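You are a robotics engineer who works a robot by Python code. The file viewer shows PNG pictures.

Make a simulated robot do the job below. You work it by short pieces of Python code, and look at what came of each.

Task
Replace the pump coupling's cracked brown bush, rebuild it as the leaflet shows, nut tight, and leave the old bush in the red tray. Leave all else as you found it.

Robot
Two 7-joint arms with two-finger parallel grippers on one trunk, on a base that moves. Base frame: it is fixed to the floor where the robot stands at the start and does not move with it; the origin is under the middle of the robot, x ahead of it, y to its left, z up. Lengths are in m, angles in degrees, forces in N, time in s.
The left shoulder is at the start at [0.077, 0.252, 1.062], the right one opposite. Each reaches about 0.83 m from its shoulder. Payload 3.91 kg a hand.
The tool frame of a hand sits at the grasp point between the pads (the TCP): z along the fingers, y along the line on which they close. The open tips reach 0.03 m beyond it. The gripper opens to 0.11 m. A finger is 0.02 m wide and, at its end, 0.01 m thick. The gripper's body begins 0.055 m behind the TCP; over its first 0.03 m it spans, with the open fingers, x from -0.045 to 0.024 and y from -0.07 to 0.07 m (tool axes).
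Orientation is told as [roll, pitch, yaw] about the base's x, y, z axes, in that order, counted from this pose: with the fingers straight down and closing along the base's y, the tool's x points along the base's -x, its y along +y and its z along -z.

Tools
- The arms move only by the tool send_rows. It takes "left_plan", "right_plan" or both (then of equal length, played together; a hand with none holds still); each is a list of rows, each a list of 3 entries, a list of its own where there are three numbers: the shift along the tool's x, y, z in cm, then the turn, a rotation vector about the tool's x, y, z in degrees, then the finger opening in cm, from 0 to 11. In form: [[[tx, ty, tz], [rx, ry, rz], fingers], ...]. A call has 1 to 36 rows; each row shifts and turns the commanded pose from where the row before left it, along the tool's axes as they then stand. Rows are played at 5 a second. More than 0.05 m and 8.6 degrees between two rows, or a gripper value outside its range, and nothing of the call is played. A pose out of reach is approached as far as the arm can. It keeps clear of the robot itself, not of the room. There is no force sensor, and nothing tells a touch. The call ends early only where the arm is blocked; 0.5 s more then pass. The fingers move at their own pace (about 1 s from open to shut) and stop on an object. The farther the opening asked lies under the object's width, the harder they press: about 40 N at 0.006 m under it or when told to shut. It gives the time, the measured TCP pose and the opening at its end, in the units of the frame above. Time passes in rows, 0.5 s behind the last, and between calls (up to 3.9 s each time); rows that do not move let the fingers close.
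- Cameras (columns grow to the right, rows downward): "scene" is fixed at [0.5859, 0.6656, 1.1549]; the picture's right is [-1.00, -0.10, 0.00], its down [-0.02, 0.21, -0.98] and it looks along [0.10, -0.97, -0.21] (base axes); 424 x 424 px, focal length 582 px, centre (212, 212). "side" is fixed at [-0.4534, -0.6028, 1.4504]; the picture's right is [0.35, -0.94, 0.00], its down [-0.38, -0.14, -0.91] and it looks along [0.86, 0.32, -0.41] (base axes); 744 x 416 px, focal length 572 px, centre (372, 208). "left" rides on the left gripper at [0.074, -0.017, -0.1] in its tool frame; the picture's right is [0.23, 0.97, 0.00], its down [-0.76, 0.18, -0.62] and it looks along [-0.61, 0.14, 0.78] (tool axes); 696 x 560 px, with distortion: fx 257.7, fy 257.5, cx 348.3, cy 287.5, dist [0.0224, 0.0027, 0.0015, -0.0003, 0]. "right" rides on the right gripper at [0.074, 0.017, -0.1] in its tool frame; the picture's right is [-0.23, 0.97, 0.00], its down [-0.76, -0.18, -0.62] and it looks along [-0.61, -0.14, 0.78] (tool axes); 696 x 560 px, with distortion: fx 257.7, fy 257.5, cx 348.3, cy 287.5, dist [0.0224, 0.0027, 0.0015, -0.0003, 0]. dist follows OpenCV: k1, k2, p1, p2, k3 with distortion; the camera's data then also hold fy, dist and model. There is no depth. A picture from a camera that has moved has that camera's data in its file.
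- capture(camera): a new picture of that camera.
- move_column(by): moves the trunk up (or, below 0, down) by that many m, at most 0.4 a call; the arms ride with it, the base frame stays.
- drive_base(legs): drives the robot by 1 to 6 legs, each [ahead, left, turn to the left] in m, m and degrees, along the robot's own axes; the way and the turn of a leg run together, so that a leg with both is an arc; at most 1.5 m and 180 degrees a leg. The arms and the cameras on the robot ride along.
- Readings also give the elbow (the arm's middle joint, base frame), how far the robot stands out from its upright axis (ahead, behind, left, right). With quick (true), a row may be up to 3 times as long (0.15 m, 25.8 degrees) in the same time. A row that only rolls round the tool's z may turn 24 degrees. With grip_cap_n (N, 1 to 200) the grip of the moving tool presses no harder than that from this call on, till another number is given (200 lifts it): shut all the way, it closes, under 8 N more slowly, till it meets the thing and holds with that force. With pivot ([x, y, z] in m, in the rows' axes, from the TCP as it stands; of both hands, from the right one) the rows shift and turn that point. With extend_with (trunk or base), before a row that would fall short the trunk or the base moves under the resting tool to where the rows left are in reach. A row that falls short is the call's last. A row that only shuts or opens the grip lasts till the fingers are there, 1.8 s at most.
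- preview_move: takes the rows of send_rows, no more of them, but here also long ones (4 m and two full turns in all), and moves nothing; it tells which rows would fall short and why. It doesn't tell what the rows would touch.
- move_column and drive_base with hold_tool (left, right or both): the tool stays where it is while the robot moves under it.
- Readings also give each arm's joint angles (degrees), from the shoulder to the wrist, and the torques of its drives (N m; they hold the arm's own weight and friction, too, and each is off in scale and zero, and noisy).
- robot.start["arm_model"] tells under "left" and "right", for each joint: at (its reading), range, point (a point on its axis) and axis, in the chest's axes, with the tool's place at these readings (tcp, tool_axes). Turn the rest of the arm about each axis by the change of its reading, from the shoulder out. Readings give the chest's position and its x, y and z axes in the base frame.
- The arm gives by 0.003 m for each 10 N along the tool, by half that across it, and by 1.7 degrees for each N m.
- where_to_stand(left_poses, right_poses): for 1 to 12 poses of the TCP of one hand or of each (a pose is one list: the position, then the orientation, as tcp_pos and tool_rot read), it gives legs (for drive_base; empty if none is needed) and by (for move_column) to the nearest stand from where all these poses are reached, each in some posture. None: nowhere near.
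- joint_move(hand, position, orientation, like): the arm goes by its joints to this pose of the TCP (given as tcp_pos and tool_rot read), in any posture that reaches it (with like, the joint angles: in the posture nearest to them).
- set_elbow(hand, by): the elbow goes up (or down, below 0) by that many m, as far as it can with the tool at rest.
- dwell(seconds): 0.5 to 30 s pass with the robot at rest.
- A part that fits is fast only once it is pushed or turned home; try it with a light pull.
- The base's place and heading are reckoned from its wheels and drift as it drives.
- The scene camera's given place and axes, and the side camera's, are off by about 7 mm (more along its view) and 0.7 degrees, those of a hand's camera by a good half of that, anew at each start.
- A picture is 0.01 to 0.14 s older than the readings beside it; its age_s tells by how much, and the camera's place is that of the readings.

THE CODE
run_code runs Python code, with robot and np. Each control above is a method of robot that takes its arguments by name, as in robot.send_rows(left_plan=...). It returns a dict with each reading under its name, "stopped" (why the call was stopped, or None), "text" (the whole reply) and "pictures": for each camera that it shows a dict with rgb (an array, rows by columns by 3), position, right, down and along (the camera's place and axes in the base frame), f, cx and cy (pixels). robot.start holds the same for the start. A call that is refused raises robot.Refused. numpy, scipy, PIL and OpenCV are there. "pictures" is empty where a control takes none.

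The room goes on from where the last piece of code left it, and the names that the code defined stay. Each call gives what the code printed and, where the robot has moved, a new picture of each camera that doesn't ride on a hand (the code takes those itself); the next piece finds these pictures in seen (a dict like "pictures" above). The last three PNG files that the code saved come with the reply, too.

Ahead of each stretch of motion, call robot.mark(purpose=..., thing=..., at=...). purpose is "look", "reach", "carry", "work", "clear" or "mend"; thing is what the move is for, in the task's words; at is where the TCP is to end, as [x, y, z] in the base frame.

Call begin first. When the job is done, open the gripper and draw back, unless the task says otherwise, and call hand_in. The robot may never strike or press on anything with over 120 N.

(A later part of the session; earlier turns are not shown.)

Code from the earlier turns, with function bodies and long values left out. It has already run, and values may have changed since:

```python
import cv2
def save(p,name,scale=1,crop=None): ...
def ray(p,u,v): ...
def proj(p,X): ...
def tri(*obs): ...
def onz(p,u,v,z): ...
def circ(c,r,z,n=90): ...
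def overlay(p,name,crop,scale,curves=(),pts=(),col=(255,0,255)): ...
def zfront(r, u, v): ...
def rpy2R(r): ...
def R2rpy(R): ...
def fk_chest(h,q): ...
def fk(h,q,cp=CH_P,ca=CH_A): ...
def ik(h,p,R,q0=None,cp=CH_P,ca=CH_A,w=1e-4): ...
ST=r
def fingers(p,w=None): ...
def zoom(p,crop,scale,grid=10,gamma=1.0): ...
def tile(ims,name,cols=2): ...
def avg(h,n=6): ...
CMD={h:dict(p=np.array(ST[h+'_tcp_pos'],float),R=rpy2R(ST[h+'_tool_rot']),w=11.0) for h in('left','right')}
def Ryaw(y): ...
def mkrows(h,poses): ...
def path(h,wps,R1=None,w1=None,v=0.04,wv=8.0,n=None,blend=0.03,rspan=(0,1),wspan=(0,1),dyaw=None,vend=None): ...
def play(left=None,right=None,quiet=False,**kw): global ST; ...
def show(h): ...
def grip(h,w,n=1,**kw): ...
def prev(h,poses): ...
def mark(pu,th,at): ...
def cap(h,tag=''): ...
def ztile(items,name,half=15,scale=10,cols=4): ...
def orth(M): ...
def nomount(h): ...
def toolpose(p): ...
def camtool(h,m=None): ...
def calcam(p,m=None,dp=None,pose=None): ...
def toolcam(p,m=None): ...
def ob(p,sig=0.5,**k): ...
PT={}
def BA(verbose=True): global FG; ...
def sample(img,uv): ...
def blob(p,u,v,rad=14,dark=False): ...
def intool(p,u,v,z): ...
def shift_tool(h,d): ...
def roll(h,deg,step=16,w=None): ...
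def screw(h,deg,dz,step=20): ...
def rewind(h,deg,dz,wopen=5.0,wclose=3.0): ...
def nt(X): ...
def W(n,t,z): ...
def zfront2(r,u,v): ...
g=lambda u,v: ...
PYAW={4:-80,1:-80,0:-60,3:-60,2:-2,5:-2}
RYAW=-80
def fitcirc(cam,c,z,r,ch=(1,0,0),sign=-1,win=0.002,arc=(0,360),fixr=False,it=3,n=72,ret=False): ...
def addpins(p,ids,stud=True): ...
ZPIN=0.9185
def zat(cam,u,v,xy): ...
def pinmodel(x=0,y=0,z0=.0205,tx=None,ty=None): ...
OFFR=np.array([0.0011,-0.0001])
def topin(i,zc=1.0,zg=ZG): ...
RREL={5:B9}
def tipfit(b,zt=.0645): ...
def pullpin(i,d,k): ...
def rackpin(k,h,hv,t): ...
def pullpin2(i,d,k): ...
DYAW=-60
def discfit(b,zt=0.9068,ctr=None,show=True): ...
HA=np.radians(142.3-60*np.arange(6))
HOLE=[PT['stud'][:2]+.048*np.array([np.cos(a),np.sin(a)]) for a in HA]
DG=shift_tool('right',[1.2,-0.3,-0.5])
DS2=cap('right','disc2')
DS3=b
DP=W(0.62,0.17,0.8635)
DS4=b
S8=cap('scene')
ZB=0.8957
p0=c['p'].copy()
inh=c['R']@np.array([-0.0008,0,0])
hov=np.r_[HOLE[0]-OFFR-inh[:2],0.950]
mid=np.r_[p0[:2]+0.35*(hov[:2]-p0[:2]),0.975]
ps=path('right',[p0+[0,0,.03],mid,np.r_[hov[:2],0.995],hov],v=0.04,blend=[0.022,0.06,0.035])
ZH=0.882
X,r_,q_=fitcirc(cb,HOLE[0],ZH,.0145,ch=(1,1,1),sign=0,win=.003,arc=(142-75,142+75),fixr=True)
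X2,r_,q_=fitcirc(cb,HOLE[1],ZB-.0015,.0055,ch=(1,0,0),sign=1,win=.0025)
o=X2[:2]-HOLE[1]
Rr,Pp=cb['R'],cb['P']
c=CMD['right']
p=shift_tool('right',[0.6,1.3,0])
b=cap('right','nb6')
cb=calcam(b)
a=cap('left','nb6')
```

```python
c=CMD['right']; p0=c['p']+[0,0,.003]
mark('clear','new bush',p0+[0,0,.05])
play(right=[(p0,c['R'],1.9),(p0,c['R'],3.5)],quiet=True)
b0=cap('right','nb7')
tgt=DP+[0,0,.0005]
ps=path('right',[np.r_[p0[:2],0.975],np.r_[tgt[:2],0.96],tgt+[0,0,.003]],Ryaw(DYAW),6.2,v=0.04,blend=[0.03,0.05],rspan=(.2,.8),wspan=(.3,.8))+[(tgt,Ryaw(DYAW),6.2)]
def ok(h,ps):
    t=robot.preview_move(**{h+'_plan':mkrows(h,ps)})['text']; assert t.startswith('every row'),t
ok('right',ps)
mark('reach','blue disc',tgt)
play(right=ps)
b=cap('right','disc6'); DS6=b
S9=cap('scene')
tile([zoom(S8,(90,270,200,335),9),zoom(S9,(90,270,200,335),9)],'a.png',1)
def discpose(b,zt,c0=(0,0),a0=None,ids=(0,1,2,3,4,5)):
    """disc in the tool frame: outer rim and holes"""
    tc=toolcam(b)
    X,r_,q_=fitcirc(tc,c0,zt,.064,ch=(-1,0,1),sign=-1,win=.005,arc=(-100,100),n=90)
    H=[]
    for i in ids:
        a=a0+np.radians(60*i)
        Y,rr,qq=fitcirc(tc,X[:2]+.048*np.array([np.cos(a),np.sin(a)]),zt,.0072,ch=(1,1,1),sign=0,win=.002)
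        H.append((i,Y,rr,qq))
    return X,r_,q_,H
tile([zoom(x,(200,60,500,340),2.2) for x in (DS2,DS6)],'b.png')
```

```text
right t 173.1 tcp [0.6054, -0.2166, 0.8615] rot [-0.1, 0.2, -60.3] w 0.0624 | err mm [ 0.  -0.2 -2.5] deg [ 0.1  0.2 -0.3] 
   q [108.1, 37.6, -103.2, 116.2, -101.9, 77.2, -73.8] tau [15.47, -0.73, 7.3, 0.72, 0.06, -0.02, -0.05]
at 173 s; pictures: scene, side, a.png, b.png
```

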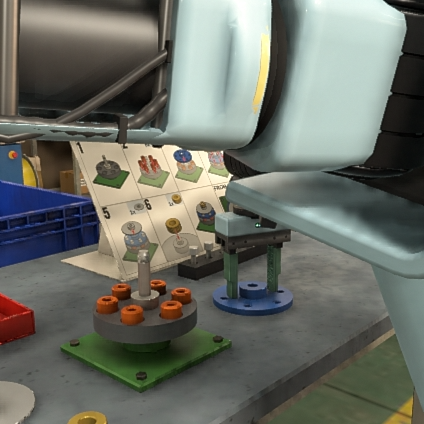

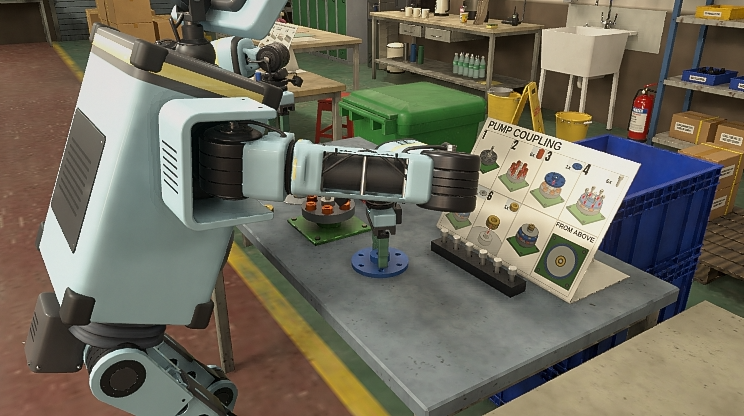

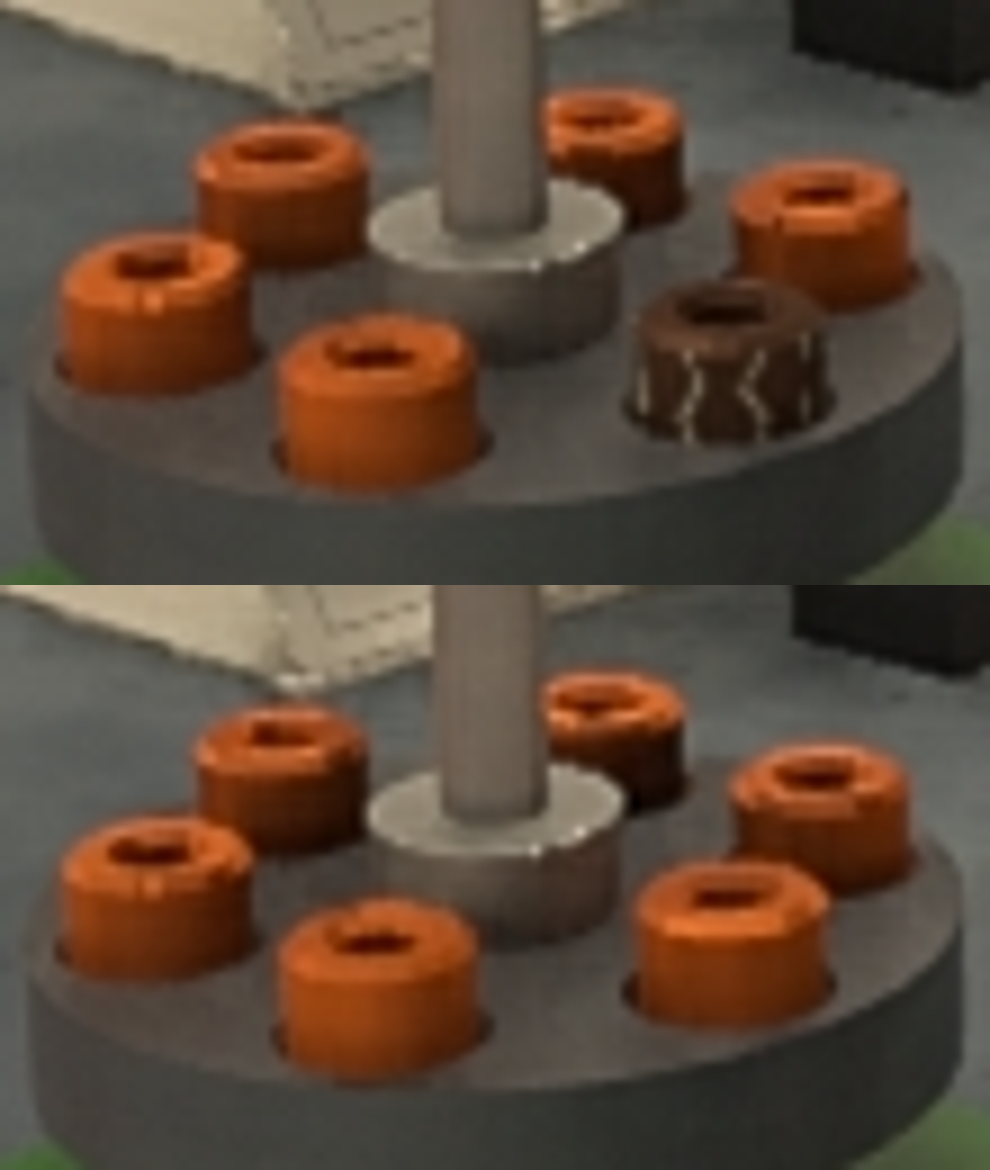

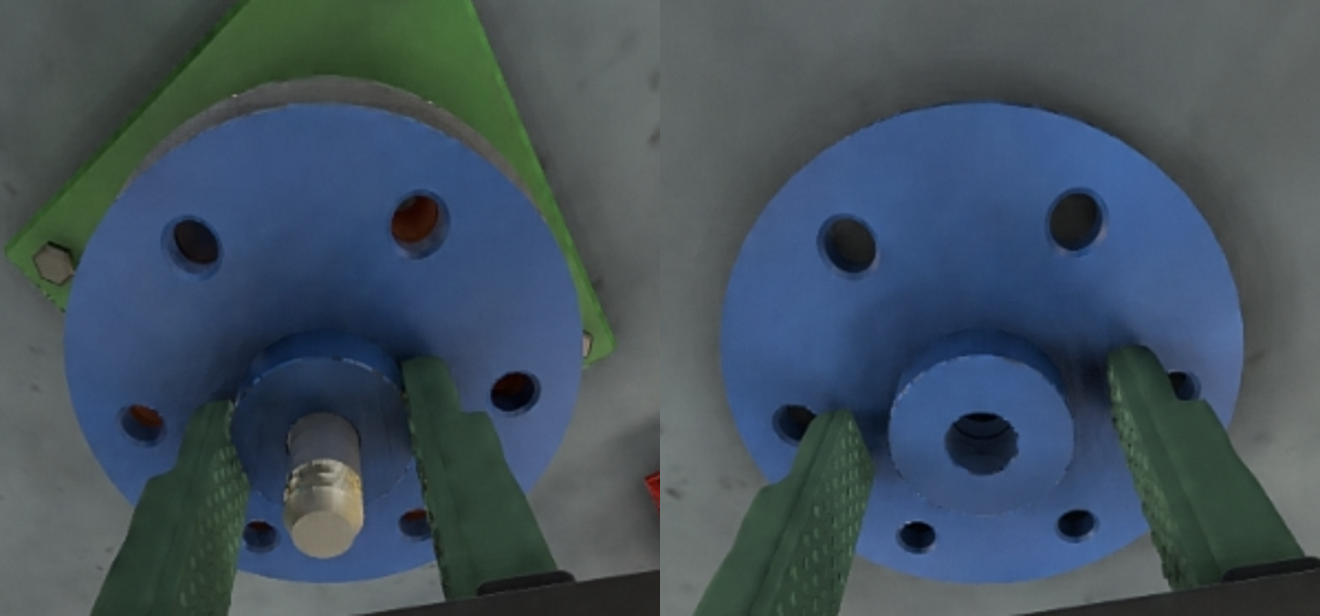

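```python
c=CMD['right']; p0=c['p'].copy()
mark('carry','blue disc',DG+[0,0,.07])
play(right=[(p0,c['R'],3.4)])
b=cap('right','disc7'); DS7=b
def holes_world(b,zt,ids=(0,1,2,5)):
    cb=calcam(b); Rr=cb['R']; tc=toolcam(b); out=[]
    X,r_,q_=fitcirc(tc,[0,0],zt,.064,ch=(-1,0,1),sign=-1,win=.005,arc=(-110,110),n=90)
    for i in ids:
        d=Ryaw(-60.3).T@np.array([np.cos(HA[i]),np.sin(HA[i]),0])*.048
        Y,rr,qq=fitcirc(tc,X[:2]+d[:2],zt,.0072,ch=(1,1,1),sign=0,win=.0012)
        e=Y[:2]-X[:2]; out.append((i,round(float(np.degrees(np.arctan2(d[0]*e[1]-d[1]*e[0],d[:2]@e))),2),round(float(np.linalg.norm(e))*1e3,1),round(rr*1e3,2),round(qq,2)))
    print('centre',(X*1e3).round(2),round(r_*1e3,2),round(q_,2),out)
    return X
for x in (DS2,DS3,DS7): Xd=holes_world(x,0.032)
# direct shift of the four holes between the two grips
g1=cv2.cvtColor(DS4['rgb'],cv2.COLOR_RGB2GRAY).astype(np.float32); g2=cv2.cvtColor(DS7['rgb'],cv2.COLOR_RGB2GRAY).astype(np.float32)
for (u,v) in[(287,171),(390,161),(434,238),(264,252)]:
    w=cv2.createHanningWindow((40,40),cv2.CV_32F); print(np.round(cv2.phaseCorrelate(g1[v-20:v+20,u-20:u+20].copy(),g2[v-20:v+20,u-20:u+20].copy(),w)[0],2))
hov=np.r_[DG[:2],1.012]
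ps=path('right',[np.r_[p0[:2],1.03],np.r_[hov[:2],1.03],hov],v=0.036,blend=[0.08,0.015])
ok('right',ps); play(right=ps)
b=cap('right','disc8'); DS8=b; cb=calcam(b); print(cb['P'],'stud in tool',cb['R'].T@(PT['stud']-cb['P'])*1e3, R2rpy(cb['R']))
Xd=holes_world(b,0.032)
tile([zoom(x,(200,30,500,340),2.2) for x in (DS3,DS8)],'a.png'); save(cap('scene'),'b.png',6,(80,190,210,350))
```

```text
right t 174.3 tcp [0.6053, -0.2166, 0.8615] rot [-0.1, 0.2, -60.2] w 0.0405 | err mm [-0.1 -0.2 -2.5] deg [ 0.1  0.2 -0.2] 
   q [108.1, 37.6, -103.2, 116.3, -101.9, 77.2, -73.9] tau [16.06, 0.05, 7.37, 1.34, -0.14, -0.26, -0.01]
centre [ 0.21  0.29 32.  ] 63.81 0.97 [(0, -0.54, 47.6, np.float64(6.34), np.float64(0.54)), (1, 1.1, 48.0, np.float64(6.13), np.float64(0.75)), (2, 0.82, 48.3, np.float64(6.31), np.float64(0.72)), (5, 0.04, 48.0, np.float64(6.55), np.float64(0.83))]
centre [ 0.16  0.31 32.  ] 63.8 0.96 [(0, 0.17, 47.9, np.float64(6.64), np.float64(0.85)), (1, 0.35, 47.8, np.float64(6.64), np.float64(0.83)), (2, 0.39, 48.5, np.float64(6.12), np.float64(0.65)), (5, 0.06, 48.3, np.float64(6.51), np.float64(0.65))]
centre [ 0.21  0.14 32.  ] 64.27 0.98 [(0, -0.18, 48.8, np.float64(6.04), np.float64(0.67)), (1, 0.23, 48.2, np.float64(6.67), np.float64(0.64)), (2, 0.76, 48.4, np.float64(6.44), np.float64(0.88)), (5, 0.61, 48.8, np.float64(6.19), np.float64(0.62))]
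[-0.49 -0.34]
[ 0.06 -0.67]
[-0.11 -0.43]
[-0.68 -0.09]
right t 177.3 tcp [0.7404, -0.0299, 1.0108] rot [-0.1, 0.2, -60.3] w 0.0405 | err mm [ 1.1 -1.  -1.2] deg [ 0.1  0.2 -0.3] 
   q [120.5, -0.5, -91.7, 89.1, -83.1, 88.4, -64.9] tau [18.53, 0.81, 9.24, -0.84, 0.02, -0.13, 0.04]
[ 0.74052682 -0.03018946  1.009379  ] stud in tool [-0.25522649  0.87137204 54.81724923] [ -0.1255443    0.13919615 -60.24698686]
centre [ 0.25  0.13 32.  ] 64.25 0.98 [(0, 0.12, 48.2, np.float64(6.68), np.float64(0.92)), (1, 0.27, 48.1, np.float64(6.67), np.float64(0.75)), (2, 0.84, 48.5, np.float64(6.43), np.float64(0.85)), (5, -0.07, 48.5, np.float64(6.58), np.float64(0.86))]
at 177 s; pictures: scene, side, a.png, b.png
```

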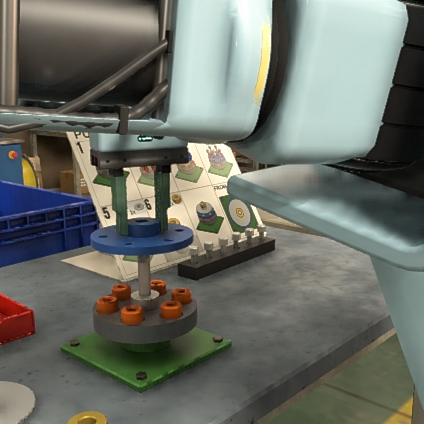

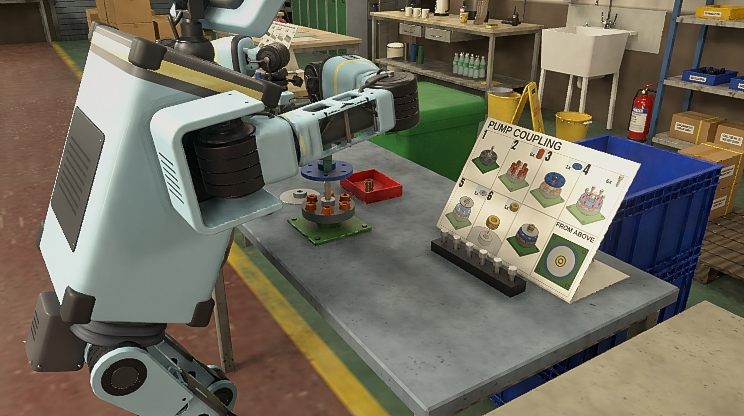

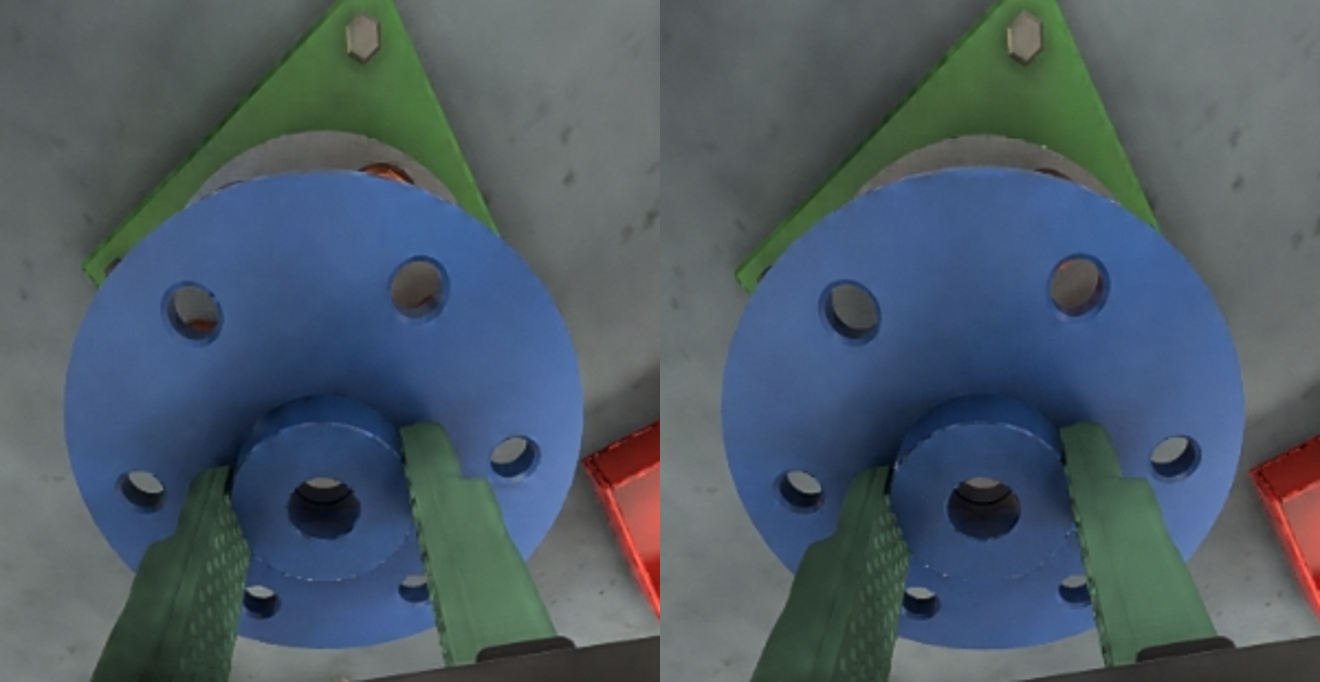

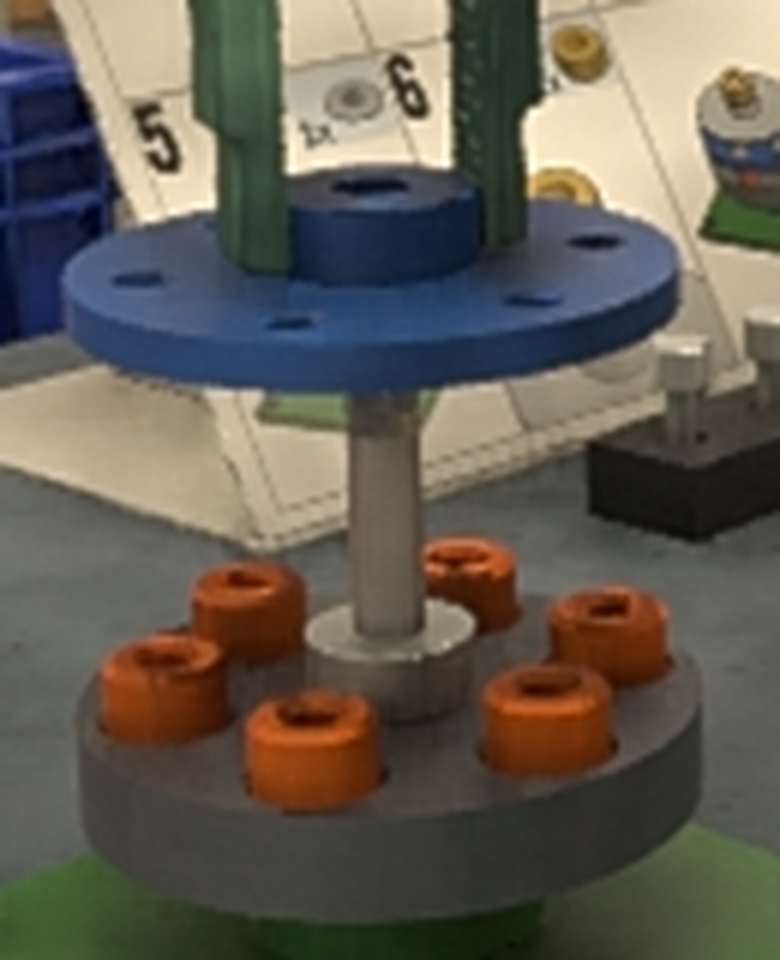

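```python
c=CMD['right']; p=shift_tool('right',[-0.3,0.4,0]); Rn=Ryaw(DYAW+0.25)
mark('carry','blue disc',np.r_[p[:2],0.938])
play(right=[(np.r_[p[:2],z],Rn,3.4) for z in(1.007,1.002,.998,.994,.989,.983)])
b=cap('right','disc9'); P=calcam(b)['P']; print(P)
assert P[2]<0.986
play(right=[(np.r_[p[:2],z],Rn,3.4) for z in(.976,.966,.956,.947,.941,.9375)])
b=cap('right','disc10'); DS10=b; cb=calcam(b); print(cb['P'],R2rpy(cb['R']))
holes_world(b,0.0315)
tile([zoom(x,(200,80,500,340),2.4) for x in (DS2,DS10)],'a.png'); save(cap('scene'),'b.png',9,(85,240,205,340))
```

```text
right t 179.0 tcp [0.7417, -0.0309, 0.9808] rot [-0.1, 0.1, -59.8] w 0.0405 | err mm [ 1.9 -1.9 -2.2] deg [ 0.   0.1 -0. ] 
   q [118.0, -0.6, -93.8, 89.4, -85.5, 86.3, -65.1] tau [19.1, 0.02, 9.45, -0.16, 0.1, -0.1, 0.0]
[ 0.74190958 -0.03034947  0.98093429]
right t 180.5 tcp [0.7423, -0.03, 0.9377] rot [-0.1, 0.0, -59.8] w 0.0405 | err mm [ 2.5 -1.   0.2] deg [-0.1  0.1 -0. ] 
   q [115.9, -1.1, -97.9, 89.2, -88.1, 82.2, -64.8] tau [17.05, -2.09, 8.6, -0.42, 0.19, -0.61, 0.04]
[ 0.74213896 -0.03045951  0.93692324] [-1.10634266e-01 -1.04314060e-02 -5.97961914e+01]
centre [ 0.52  0.2  31.5 ] 64.01 0.97 [(0, 0.17, 48.0, np.float64(6.65), np.float64(0.81)), (1, 0.97, 48.2, np.float64(6.13), np.float64(0.74)), (2, 0.67, 48.5, np.float64(6.29), np.float64(0.69)), (5, -0.01, 48.4, np.float64(6.58), np.float64(0.69))]
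at 180 s; pictures: scene, side, a.png, b.png
```

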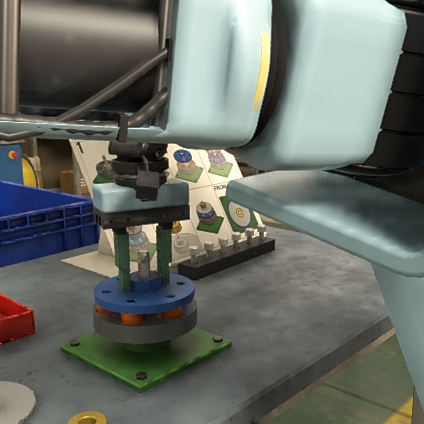

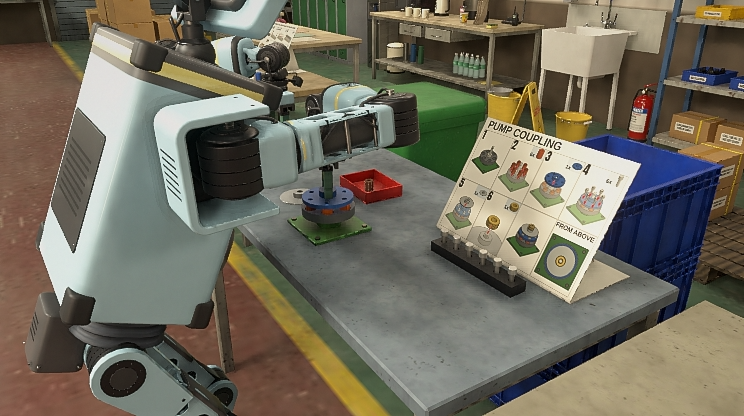

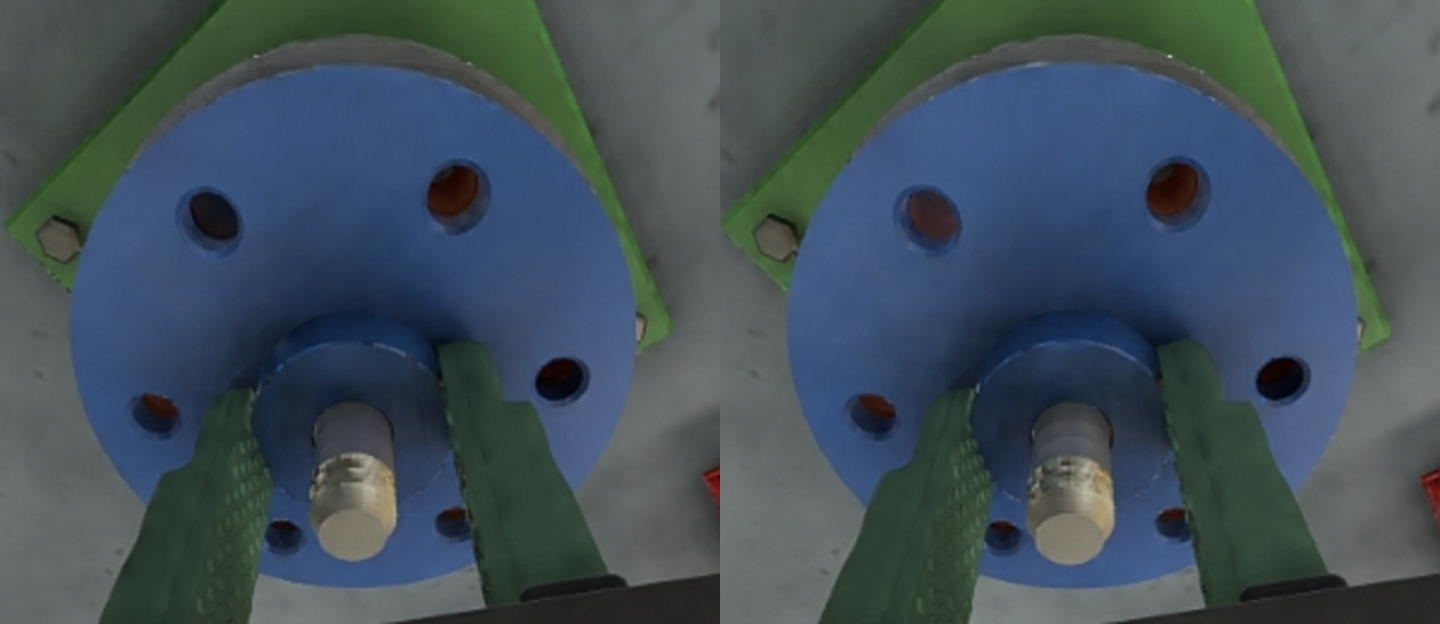

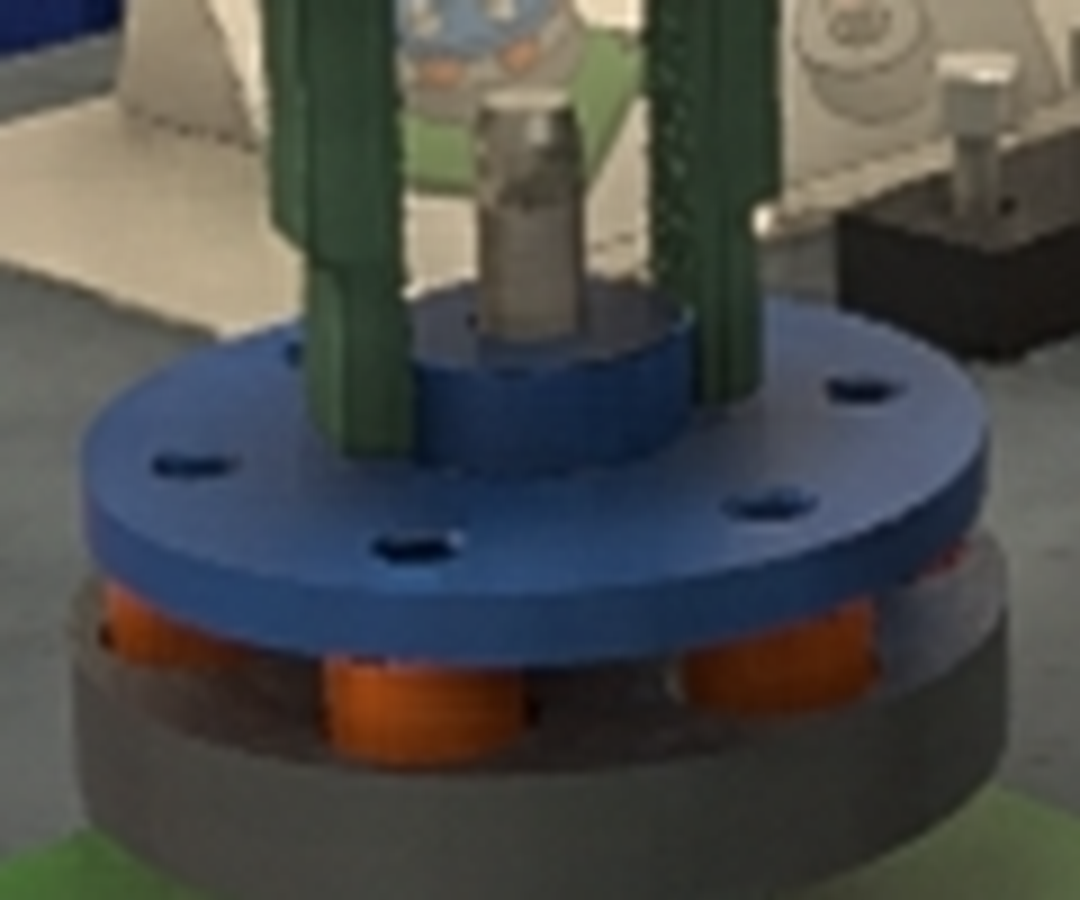

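```python
ZRP=0.8738
RPIN={}
for k in range(6):
    cb=calcam(RREL[k]); X,r_,q_=fitcirc(cb,cb['P'],ZRP,.0088,win=.003); RPIN[k]=X; print(k,((X-PT[f'r{k}'])*1e3)[:2].round(1),round(r_*1e3,2),round(q_,2),(cb['R'].T@(X-cb['P'])*1e3).round(1))
def fetch(k,zup=1.0,wstart=.2):
    c=CMD['right']; p0=c['p'].copy(); tgt=np.r_[(RPIN[k][:2]+PT[f'r{k}'][:2])/2,0.8955]; R=Ryaw(RYAW)
    ps=path('right',[np.r_[p0[:2],zup],np.r_[tgt[:2],0.96],tgt+[0,0,.003]],R,3.2,v=0.042,blend=[0.025,0.04],rspan=(.2,.8),wspan=(wstart,.7))+[(tgt,R,3.2)]
    ok('right',ps); mark('reach','pin',tgt); play(right=ps,quiet=True)
    b=cap('right',f'fetch{k}'); cb=calcam(b)
    X,r_,q_=fitcirc(cb,RPIN[k],ZRP,.0088,win=.003); d=cb['R'].T@(X-cb['P'])*1e3
    hr=cb['R'].T@(PT[f'r{k}']-cb['P'])*1e3
    print('rack pin',k,'head in tool',d.round(2),round(r_*1e3,2),round(q_,2),'hole',hr.round(1))
    assert np.abs(d[:2]).max()<4.5 and q_>0.45
    dd=np.array([d[0]*.7,(d[1]+hr[1])/2*.7,(d[2]-20.3)*.7]); dd[np.abs(dd)<.6]=0
    tgt=shift_tool('right',dd)
    play(right=([(tgt,R,2.5)] if dd.any() else [])+[(tgt,R,1.0)],quiet=True)
    assert 0.0155<ST['right_gripper_width']<0.018, ST['right_gripper_width']
    b2=cap('right',f'fetch{k}b'); zh=calcam(b2)['P'][2]-ZRP
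    return b,b2,zh
def tohole(i,zh):
    c=CMD['right']; p0=c['p'].copy(); R=Ryaw(PYAW[i])
    hov=np.r_[HOLE[i]-OFFR,0.991]; zc=1.02 if i in(3,4,5) else 1.052
    up=[(p0+[0,0,z],c['R'],1.0) for z in(.004,.014)]
    sav=dict(c); c.update(p=up[-1][0])
    ps=path('right',[np.r_[p0[:2],0.99],np.r_[hov[:2],zc],hov],R,v=0.042,blend=[0.06,0.025 if i in(3,4,5) else .04],rspan=(.15,.8))
    c.update(sav); ps=up+ps
    ok('right',ps); mark('carry','pin',hov); play(right=ps)
    b=cap('right',f'hole{i}'); cb=calcam(b); tc=toolcam(b)
    h=cb['R'].T@(np.r_[HOLE[i],0.9068]-cb['P'])*1e3
    X,r_,q_=fitcirc(tc,h[:2]*1e-3,h[2]*1e-3,.0063,ch=(0,0,1),sign=1,win=.002,arc=(-110,110),fixr=True)
    t,qt=tipfit(b,zh+.044)
    Hd,rh,qh=fitcirc(tc,[0,0],zh,.0086,ch=(1,0,0),sign=-1,win=.0022,arc=(120,240),fixr=True,n=30)
    print('zh',round(zh*1e3,1),'hole by pose',h.round(2),'by picture',(X[:2]*1e3).round(2),round(q_,2),'tip',t.round(2),round(qt,2),'head',(Hd[:2]*1e3).round(2),round(qh,2))
    return b,h,X[:2]*1e3,t,Hd[:2]*1e3
c=CMD['right']; p0=c['p']+[0,0,.002]
mark('clear','blue disc',p0+[0,0,.06])
play(right=[(p0,c['R'],3.4),(p0,c['R'],5.8)],quiet=True)
DS11=cap('right','disc11')
f1,f2,zh=fetch(0,1.025,.3)
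b,h,hv,t,hd=tohole(1,zh)
tile([zoom(x,(300,185,400,285),5) for x in (f1,f2)],'b.png')
overlay(toolcam(b),'a.png',(305,175,395,285),9,pinmodel(*(hd*1e-3),zh,*(t*1e-3))+[circ(h[:2]*1e-3,.0067,h[2]*1e-3)])
```

```text
0 [ 0.7 -0.1] 8.57 0.68 [-0.4 -1.4 19.6]
1 [-0.5  0.8] 8.85 0.69 [ 1.6 -1.6 19.9]
2 [-0.4  1.2] 8.81 0.78 [ 0.5  0.5 18.3]
3 [0.7 0. ] 8.89 0.72 [ 0.7 -0.1 19.2]
4 [-0.8 -0.4] 8.77 0.72 [-0.1  0.9 20.5]
5 [-0.4  0.8] 8.82 0.72 [ 0.8  0.7 20.2]
rack pin 0 head in tool [ 0.14 -0.11 19.98] 8.4 0.65 hole [ 0.5 -0.6 49.7]
right t 188.5 tcp [0.749, 0.0196, 0.9877] rot [-0.1, 0.2, -80.0] w 0.0165 | err mm [ 2.4  1.9 -3.3] deg [0.2 0.1 0. ] 
   q [121.5, -8.0, -94.7, 84.8, -82.0, 84.9, -42.5] tau [16.97, 0.27, 8.12, -1.1, -0.04, -0.08, 0.01]
zh 19.9 hole by pose [-1.4  -2.18 80.92] by picture [-0.55 -0.46] 0.64 tip [ 0.47 -0.22] 0.78 head [0.31 0.3 ] 0.87
at 189 s; pictures: scene, side, b.png, a.png
```

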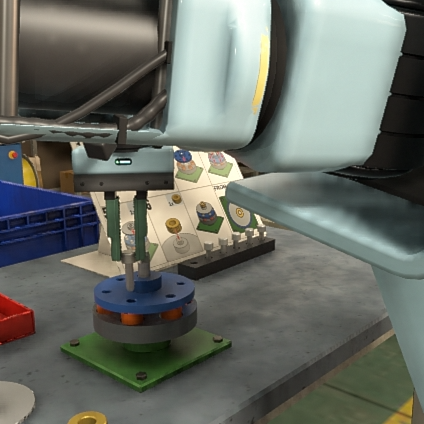

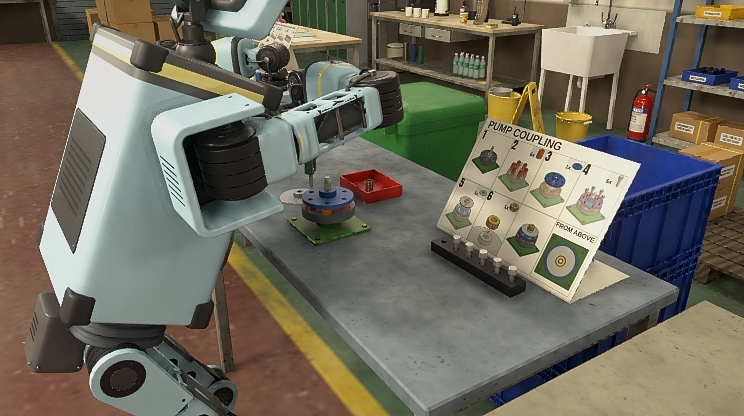

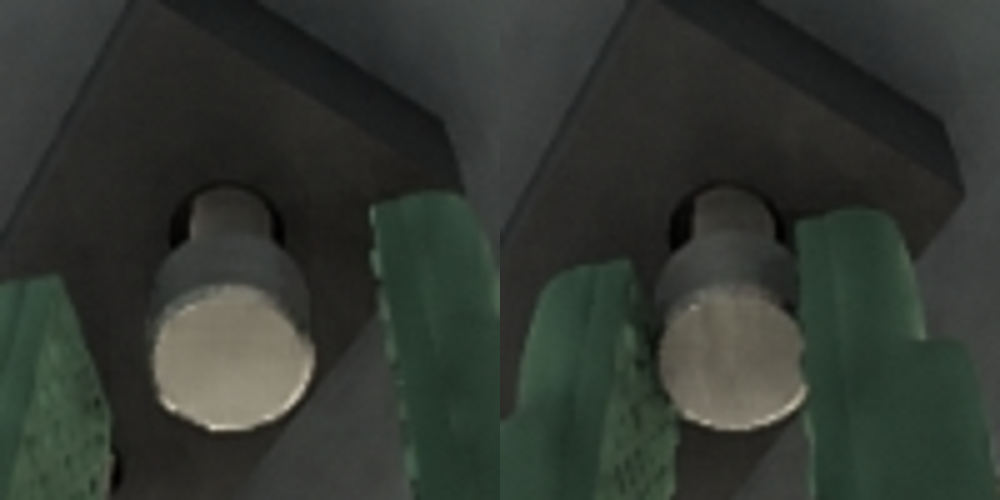

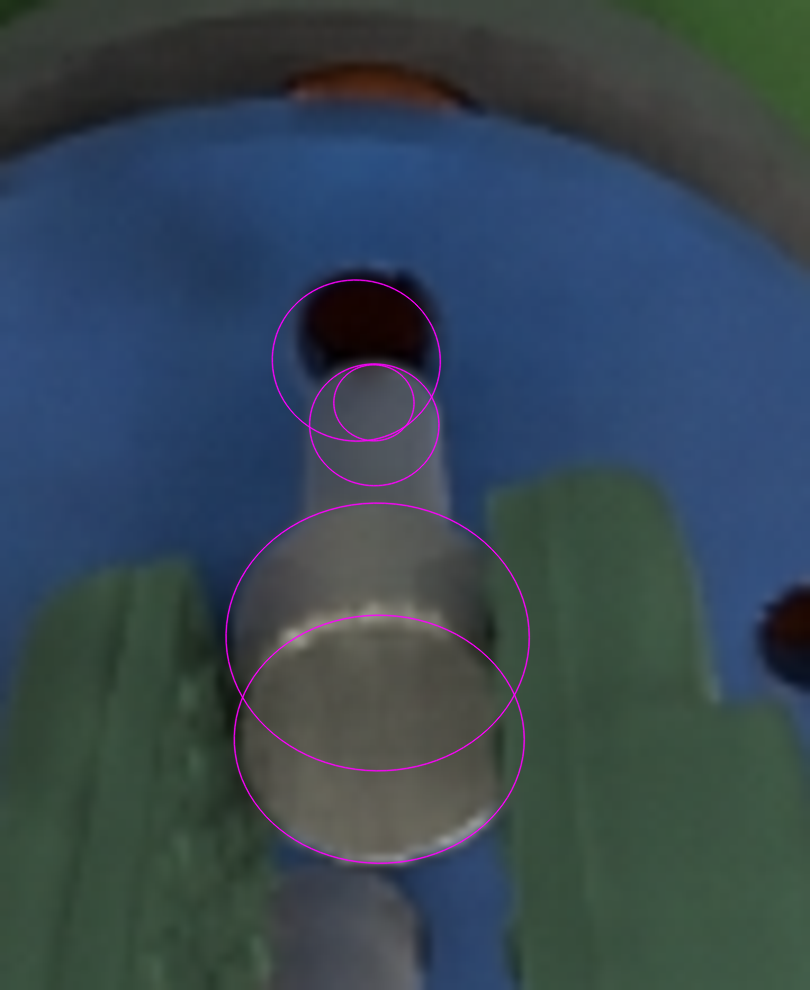

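```python
def insert(i,zh,h,hv,t,hd,release=True):
    c=CMD['right']; R=c['R']
    hh=0.5*h[:2]+0.5*hv
    e=(hh-(t*0.6+hd*0.4))*0.7; assert np.linalg.norm(e)<3.5,e
    p=shift_tool('right',[e[0],e[1],0]); zs=ZPIN+zh   # TCP height when seated
    mark('work','pin',np.r_[p[:2],zs])
    play(right=[(np.r_[p[:2],zs+z],R,1.0) for z in(.046,.039,.034,.029,.024,.020)],quiet=True)
    b=cap('right',f'ins{i}a'); P=calcam(b)['P']; print('corr',e.round(1),'part way: err',((P-c['p'])*1e3).round(1))
    assert P[2]-c['p'][2]<0.003
    play(right=[(np.r_[p[:2],zs+z],R,1.0) for z in(.014,.007,.001,-.002)],quiet=True)
    b2=cap('right',f'ins{i}b'); P=calcam(b2)['P']; print('home: head top at',round(P[2]-zh,4),'err',((P-c['p'])*1e3).round(1),ST['right_joint torques'])
    assert P[2]-zh<ZPIN+.003
    if release:
        p0=c['p']+[0,0,.002]; mark('clear','pin',p0+[0,0,.06])
        play(right=[(p0,R,1.0),(p0,R,3.2)],quiet=True)
        b3=cap('right',f'ins{i}c'); return b,b2,b3
    return b,b2
r3=insert(1,zh,h,hv,t,hd,release=False)
tile([zoom(x,(300,185,400,285),5) for x in r3],'a.png'); save(cap('scene'),'b.png',9,(85,240,205,340))
```

```text
corr [-1.  -0.9] part way: err [ 1.7 -0.7 -0.8]
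home: head top at 0.9191 err [0.9 0.6 2.6] [12.79, 0.35, 4.18, -1.02, -0.26, -0.08, 0.0]
at 191 s; pictures: scene, side, a.png, b.png
```

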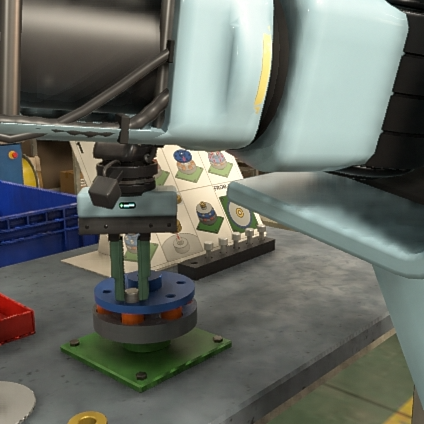

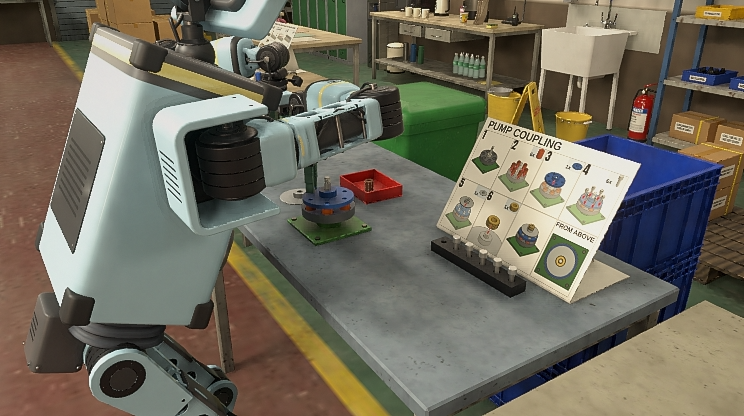

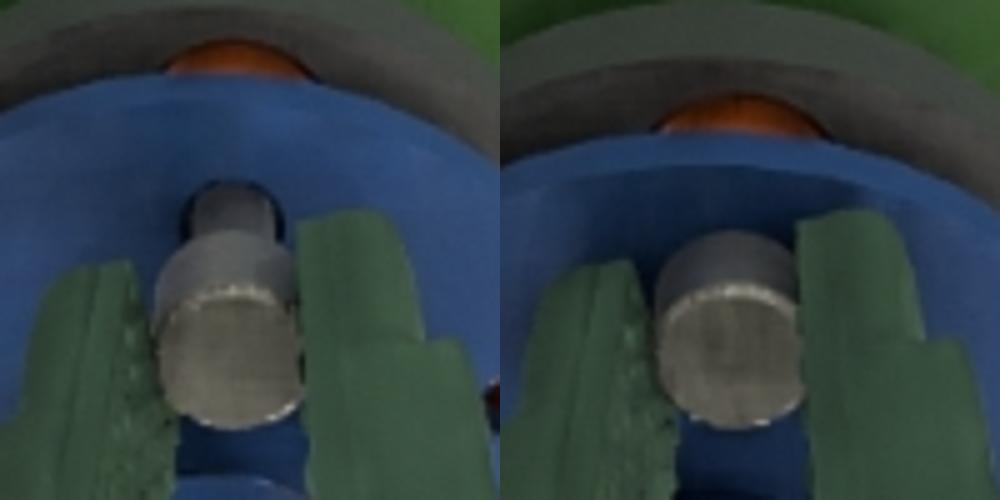

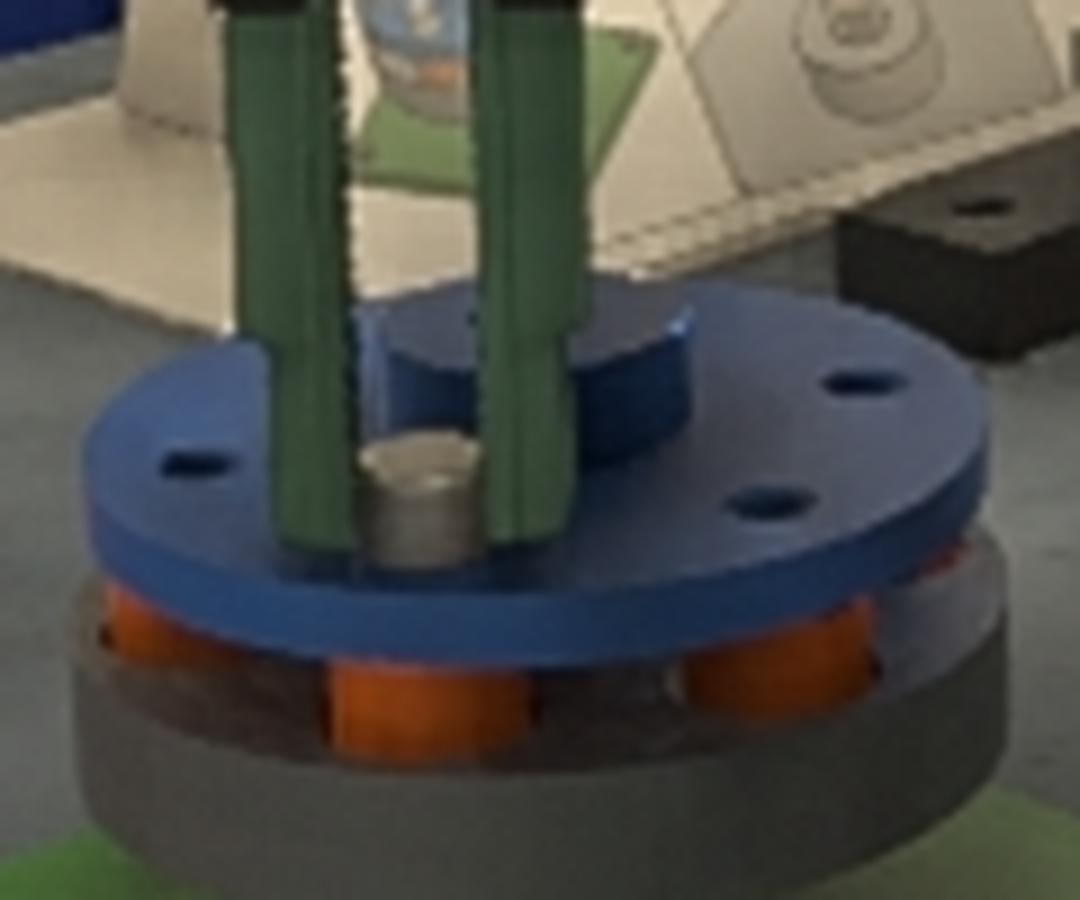

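```python
c=CMD['right']; R=c['R']; p0=c['p']+[0,0,.002]; mark('clear','pin',p0+[0,0,.06])
play(right=[(p0,R,1.0),(p0,R,3.2)],quiet=True)
def cycle(k,i,zup):
    f1,f2,zh=fetch(k,zup)
    b,h,hv,t,hd=tohole(i,zh)
    assert np.linalg.norm(h[:2]-hv)<3, 'hole estimates disagree'
    r3=insert(i,zh,h,hv,t,hd)
    tile([zoom(x,(300,180,400,285),4) for x in (f1,f2,b)+tuple(r3)],'a.png',3)
cycle(1,2,1.015)
save(cap('scene'),'b.png',7,(85,240,205,340))
```

```text
rack pin 1 head in tool [ 0.37  0.41 19.41] 8.82 0.61 hole [-0.5  0.1 49.4]
right t 201.4 tcp [0.7842, -0.0114, 0.9882] rot [0.1, 0.3, -2.3] w 0.0162 | err mm [-0.3  0.2 -2.8] deg [ 0.1  0.3 -0.3] 
   q [119.5, -8.3, -93.0, 75.6, -83.8, 87.7, -128.8] tau [17.53, 0.61, 7.78, -0.71, -0.06, -0.12, 0.05]
zh 19.4 hole by pose [-1.65 -0.66 81.26] by picture [-1.43 -0.54] 0.61 tip [0.12 0.3 ] 0.81 head [0.58 0.24] 0.87
corr [-1.3 -0.6] part way: err [ 0.3 -0.4 -1.1]
home: head top at 0.9195 err [ 0.5 -1.3  3. ] [13.36, -1.04, 3.92, -1.35, -0.56, -0.72, 0.04]
at 205 s; pictures: scene, side, a.png, b.png
```

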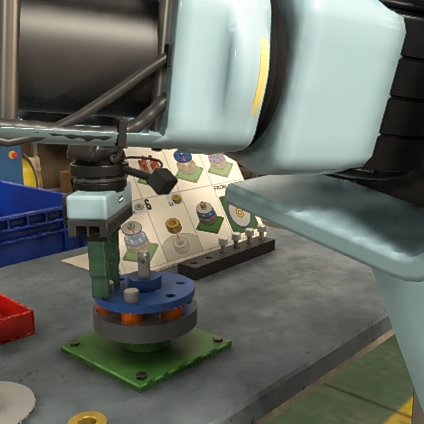

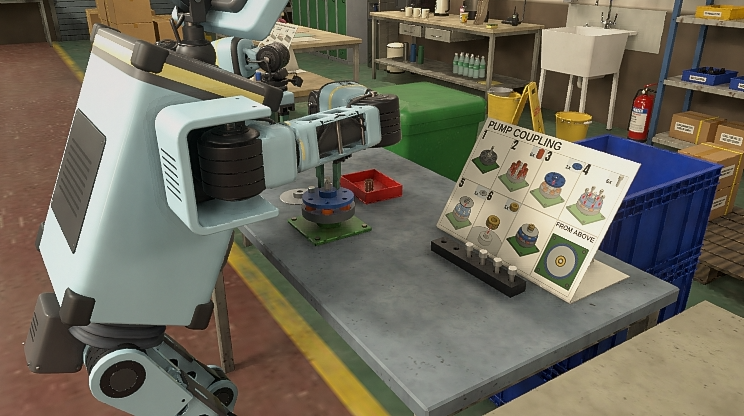

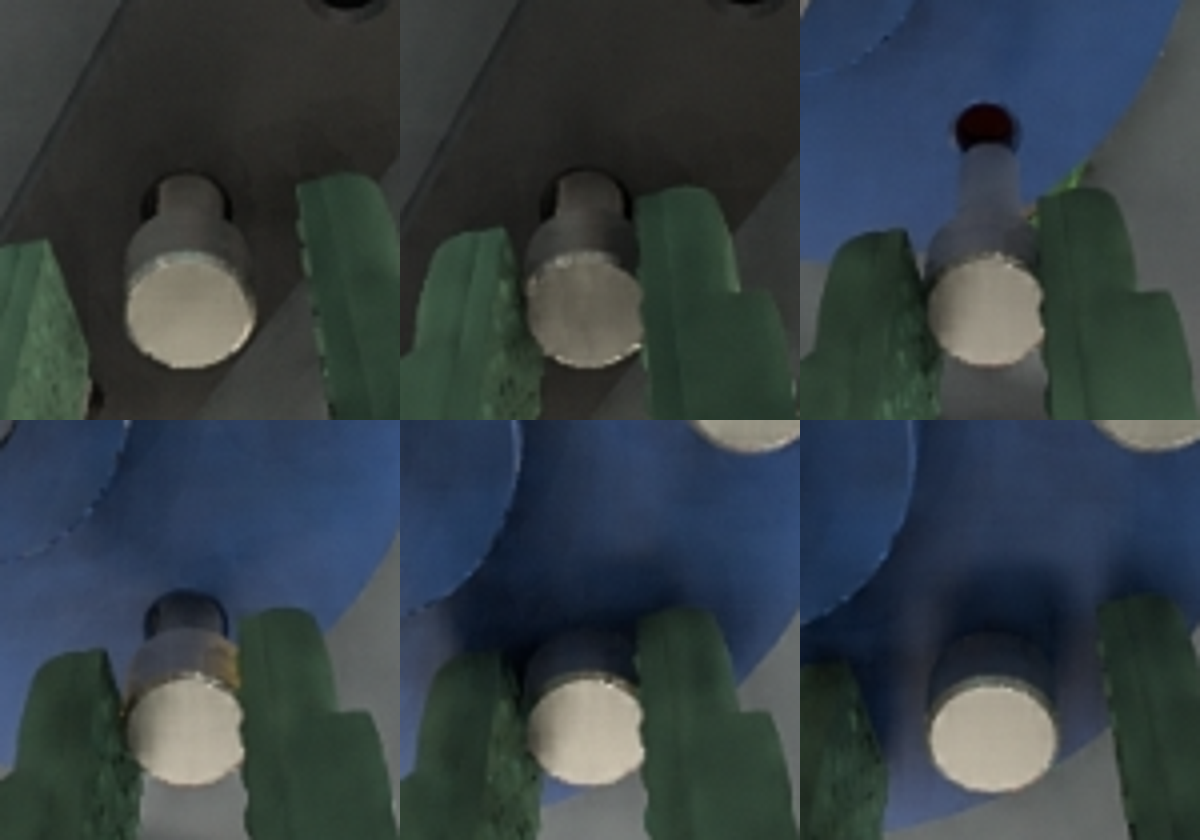

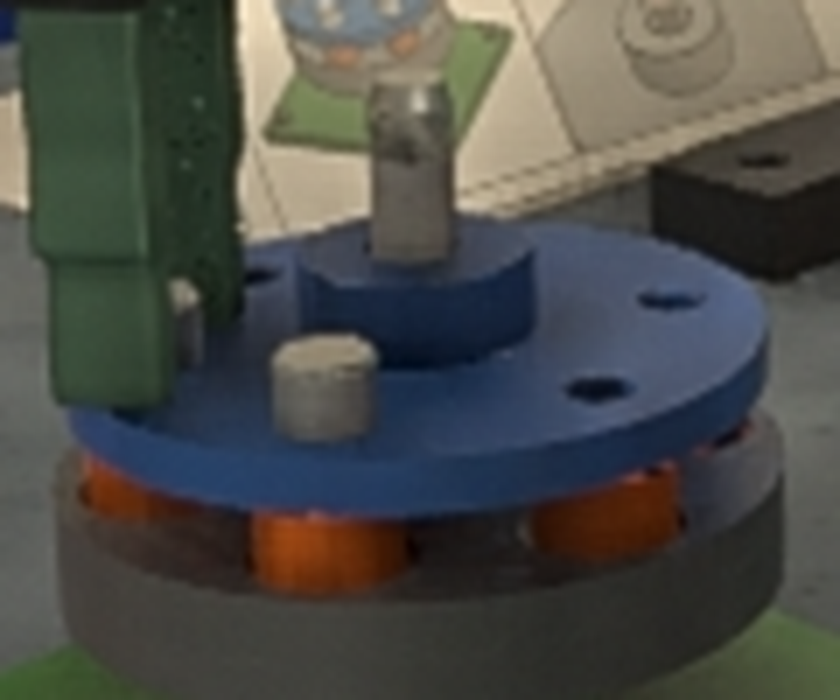

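```python
cycle(2,0,1.015)
save(cap('scene'),'b.png',7,(85,240,205,340))
```

```text
rack pin 2 head in tool [ 0.82  1.26 20.12] 8.62 0.85 hole [-0.   1.3 50. ]
right t 214.1 tcp [0.7016, 0.0006, 0.9906] rot [-0.2, 0.3, -60.0] w 0.0167 | err mm [-0.6  1.1 -0.4] deg [0.2 0.3 0. ] 
   q [122.4, -1.0, -94.8, 98.2, -82.1, 84.0, -56.2] tau [16.69, 0.68, 8.32, -0.9, -0.01, -0.04, 0.03]
zh 21.0 hole by pose [-1.92  1.16 83.44] by picture [-2.4   0.19] 0.69 tip [ 0.52 -0.53] 0.59 head [0.45 0.16] 0.73
corr [-1.9  0.7] part way: err [ 2.1  0.8 -1.9]
home: head top at 0.9192 err [ 0.2 -0.2  2.7] [14.5, 1.15, 5.34, -1.64, -0.76, -0.17, 0.04]
at 218 s; pictures: scene, side, a.png, b.png
```

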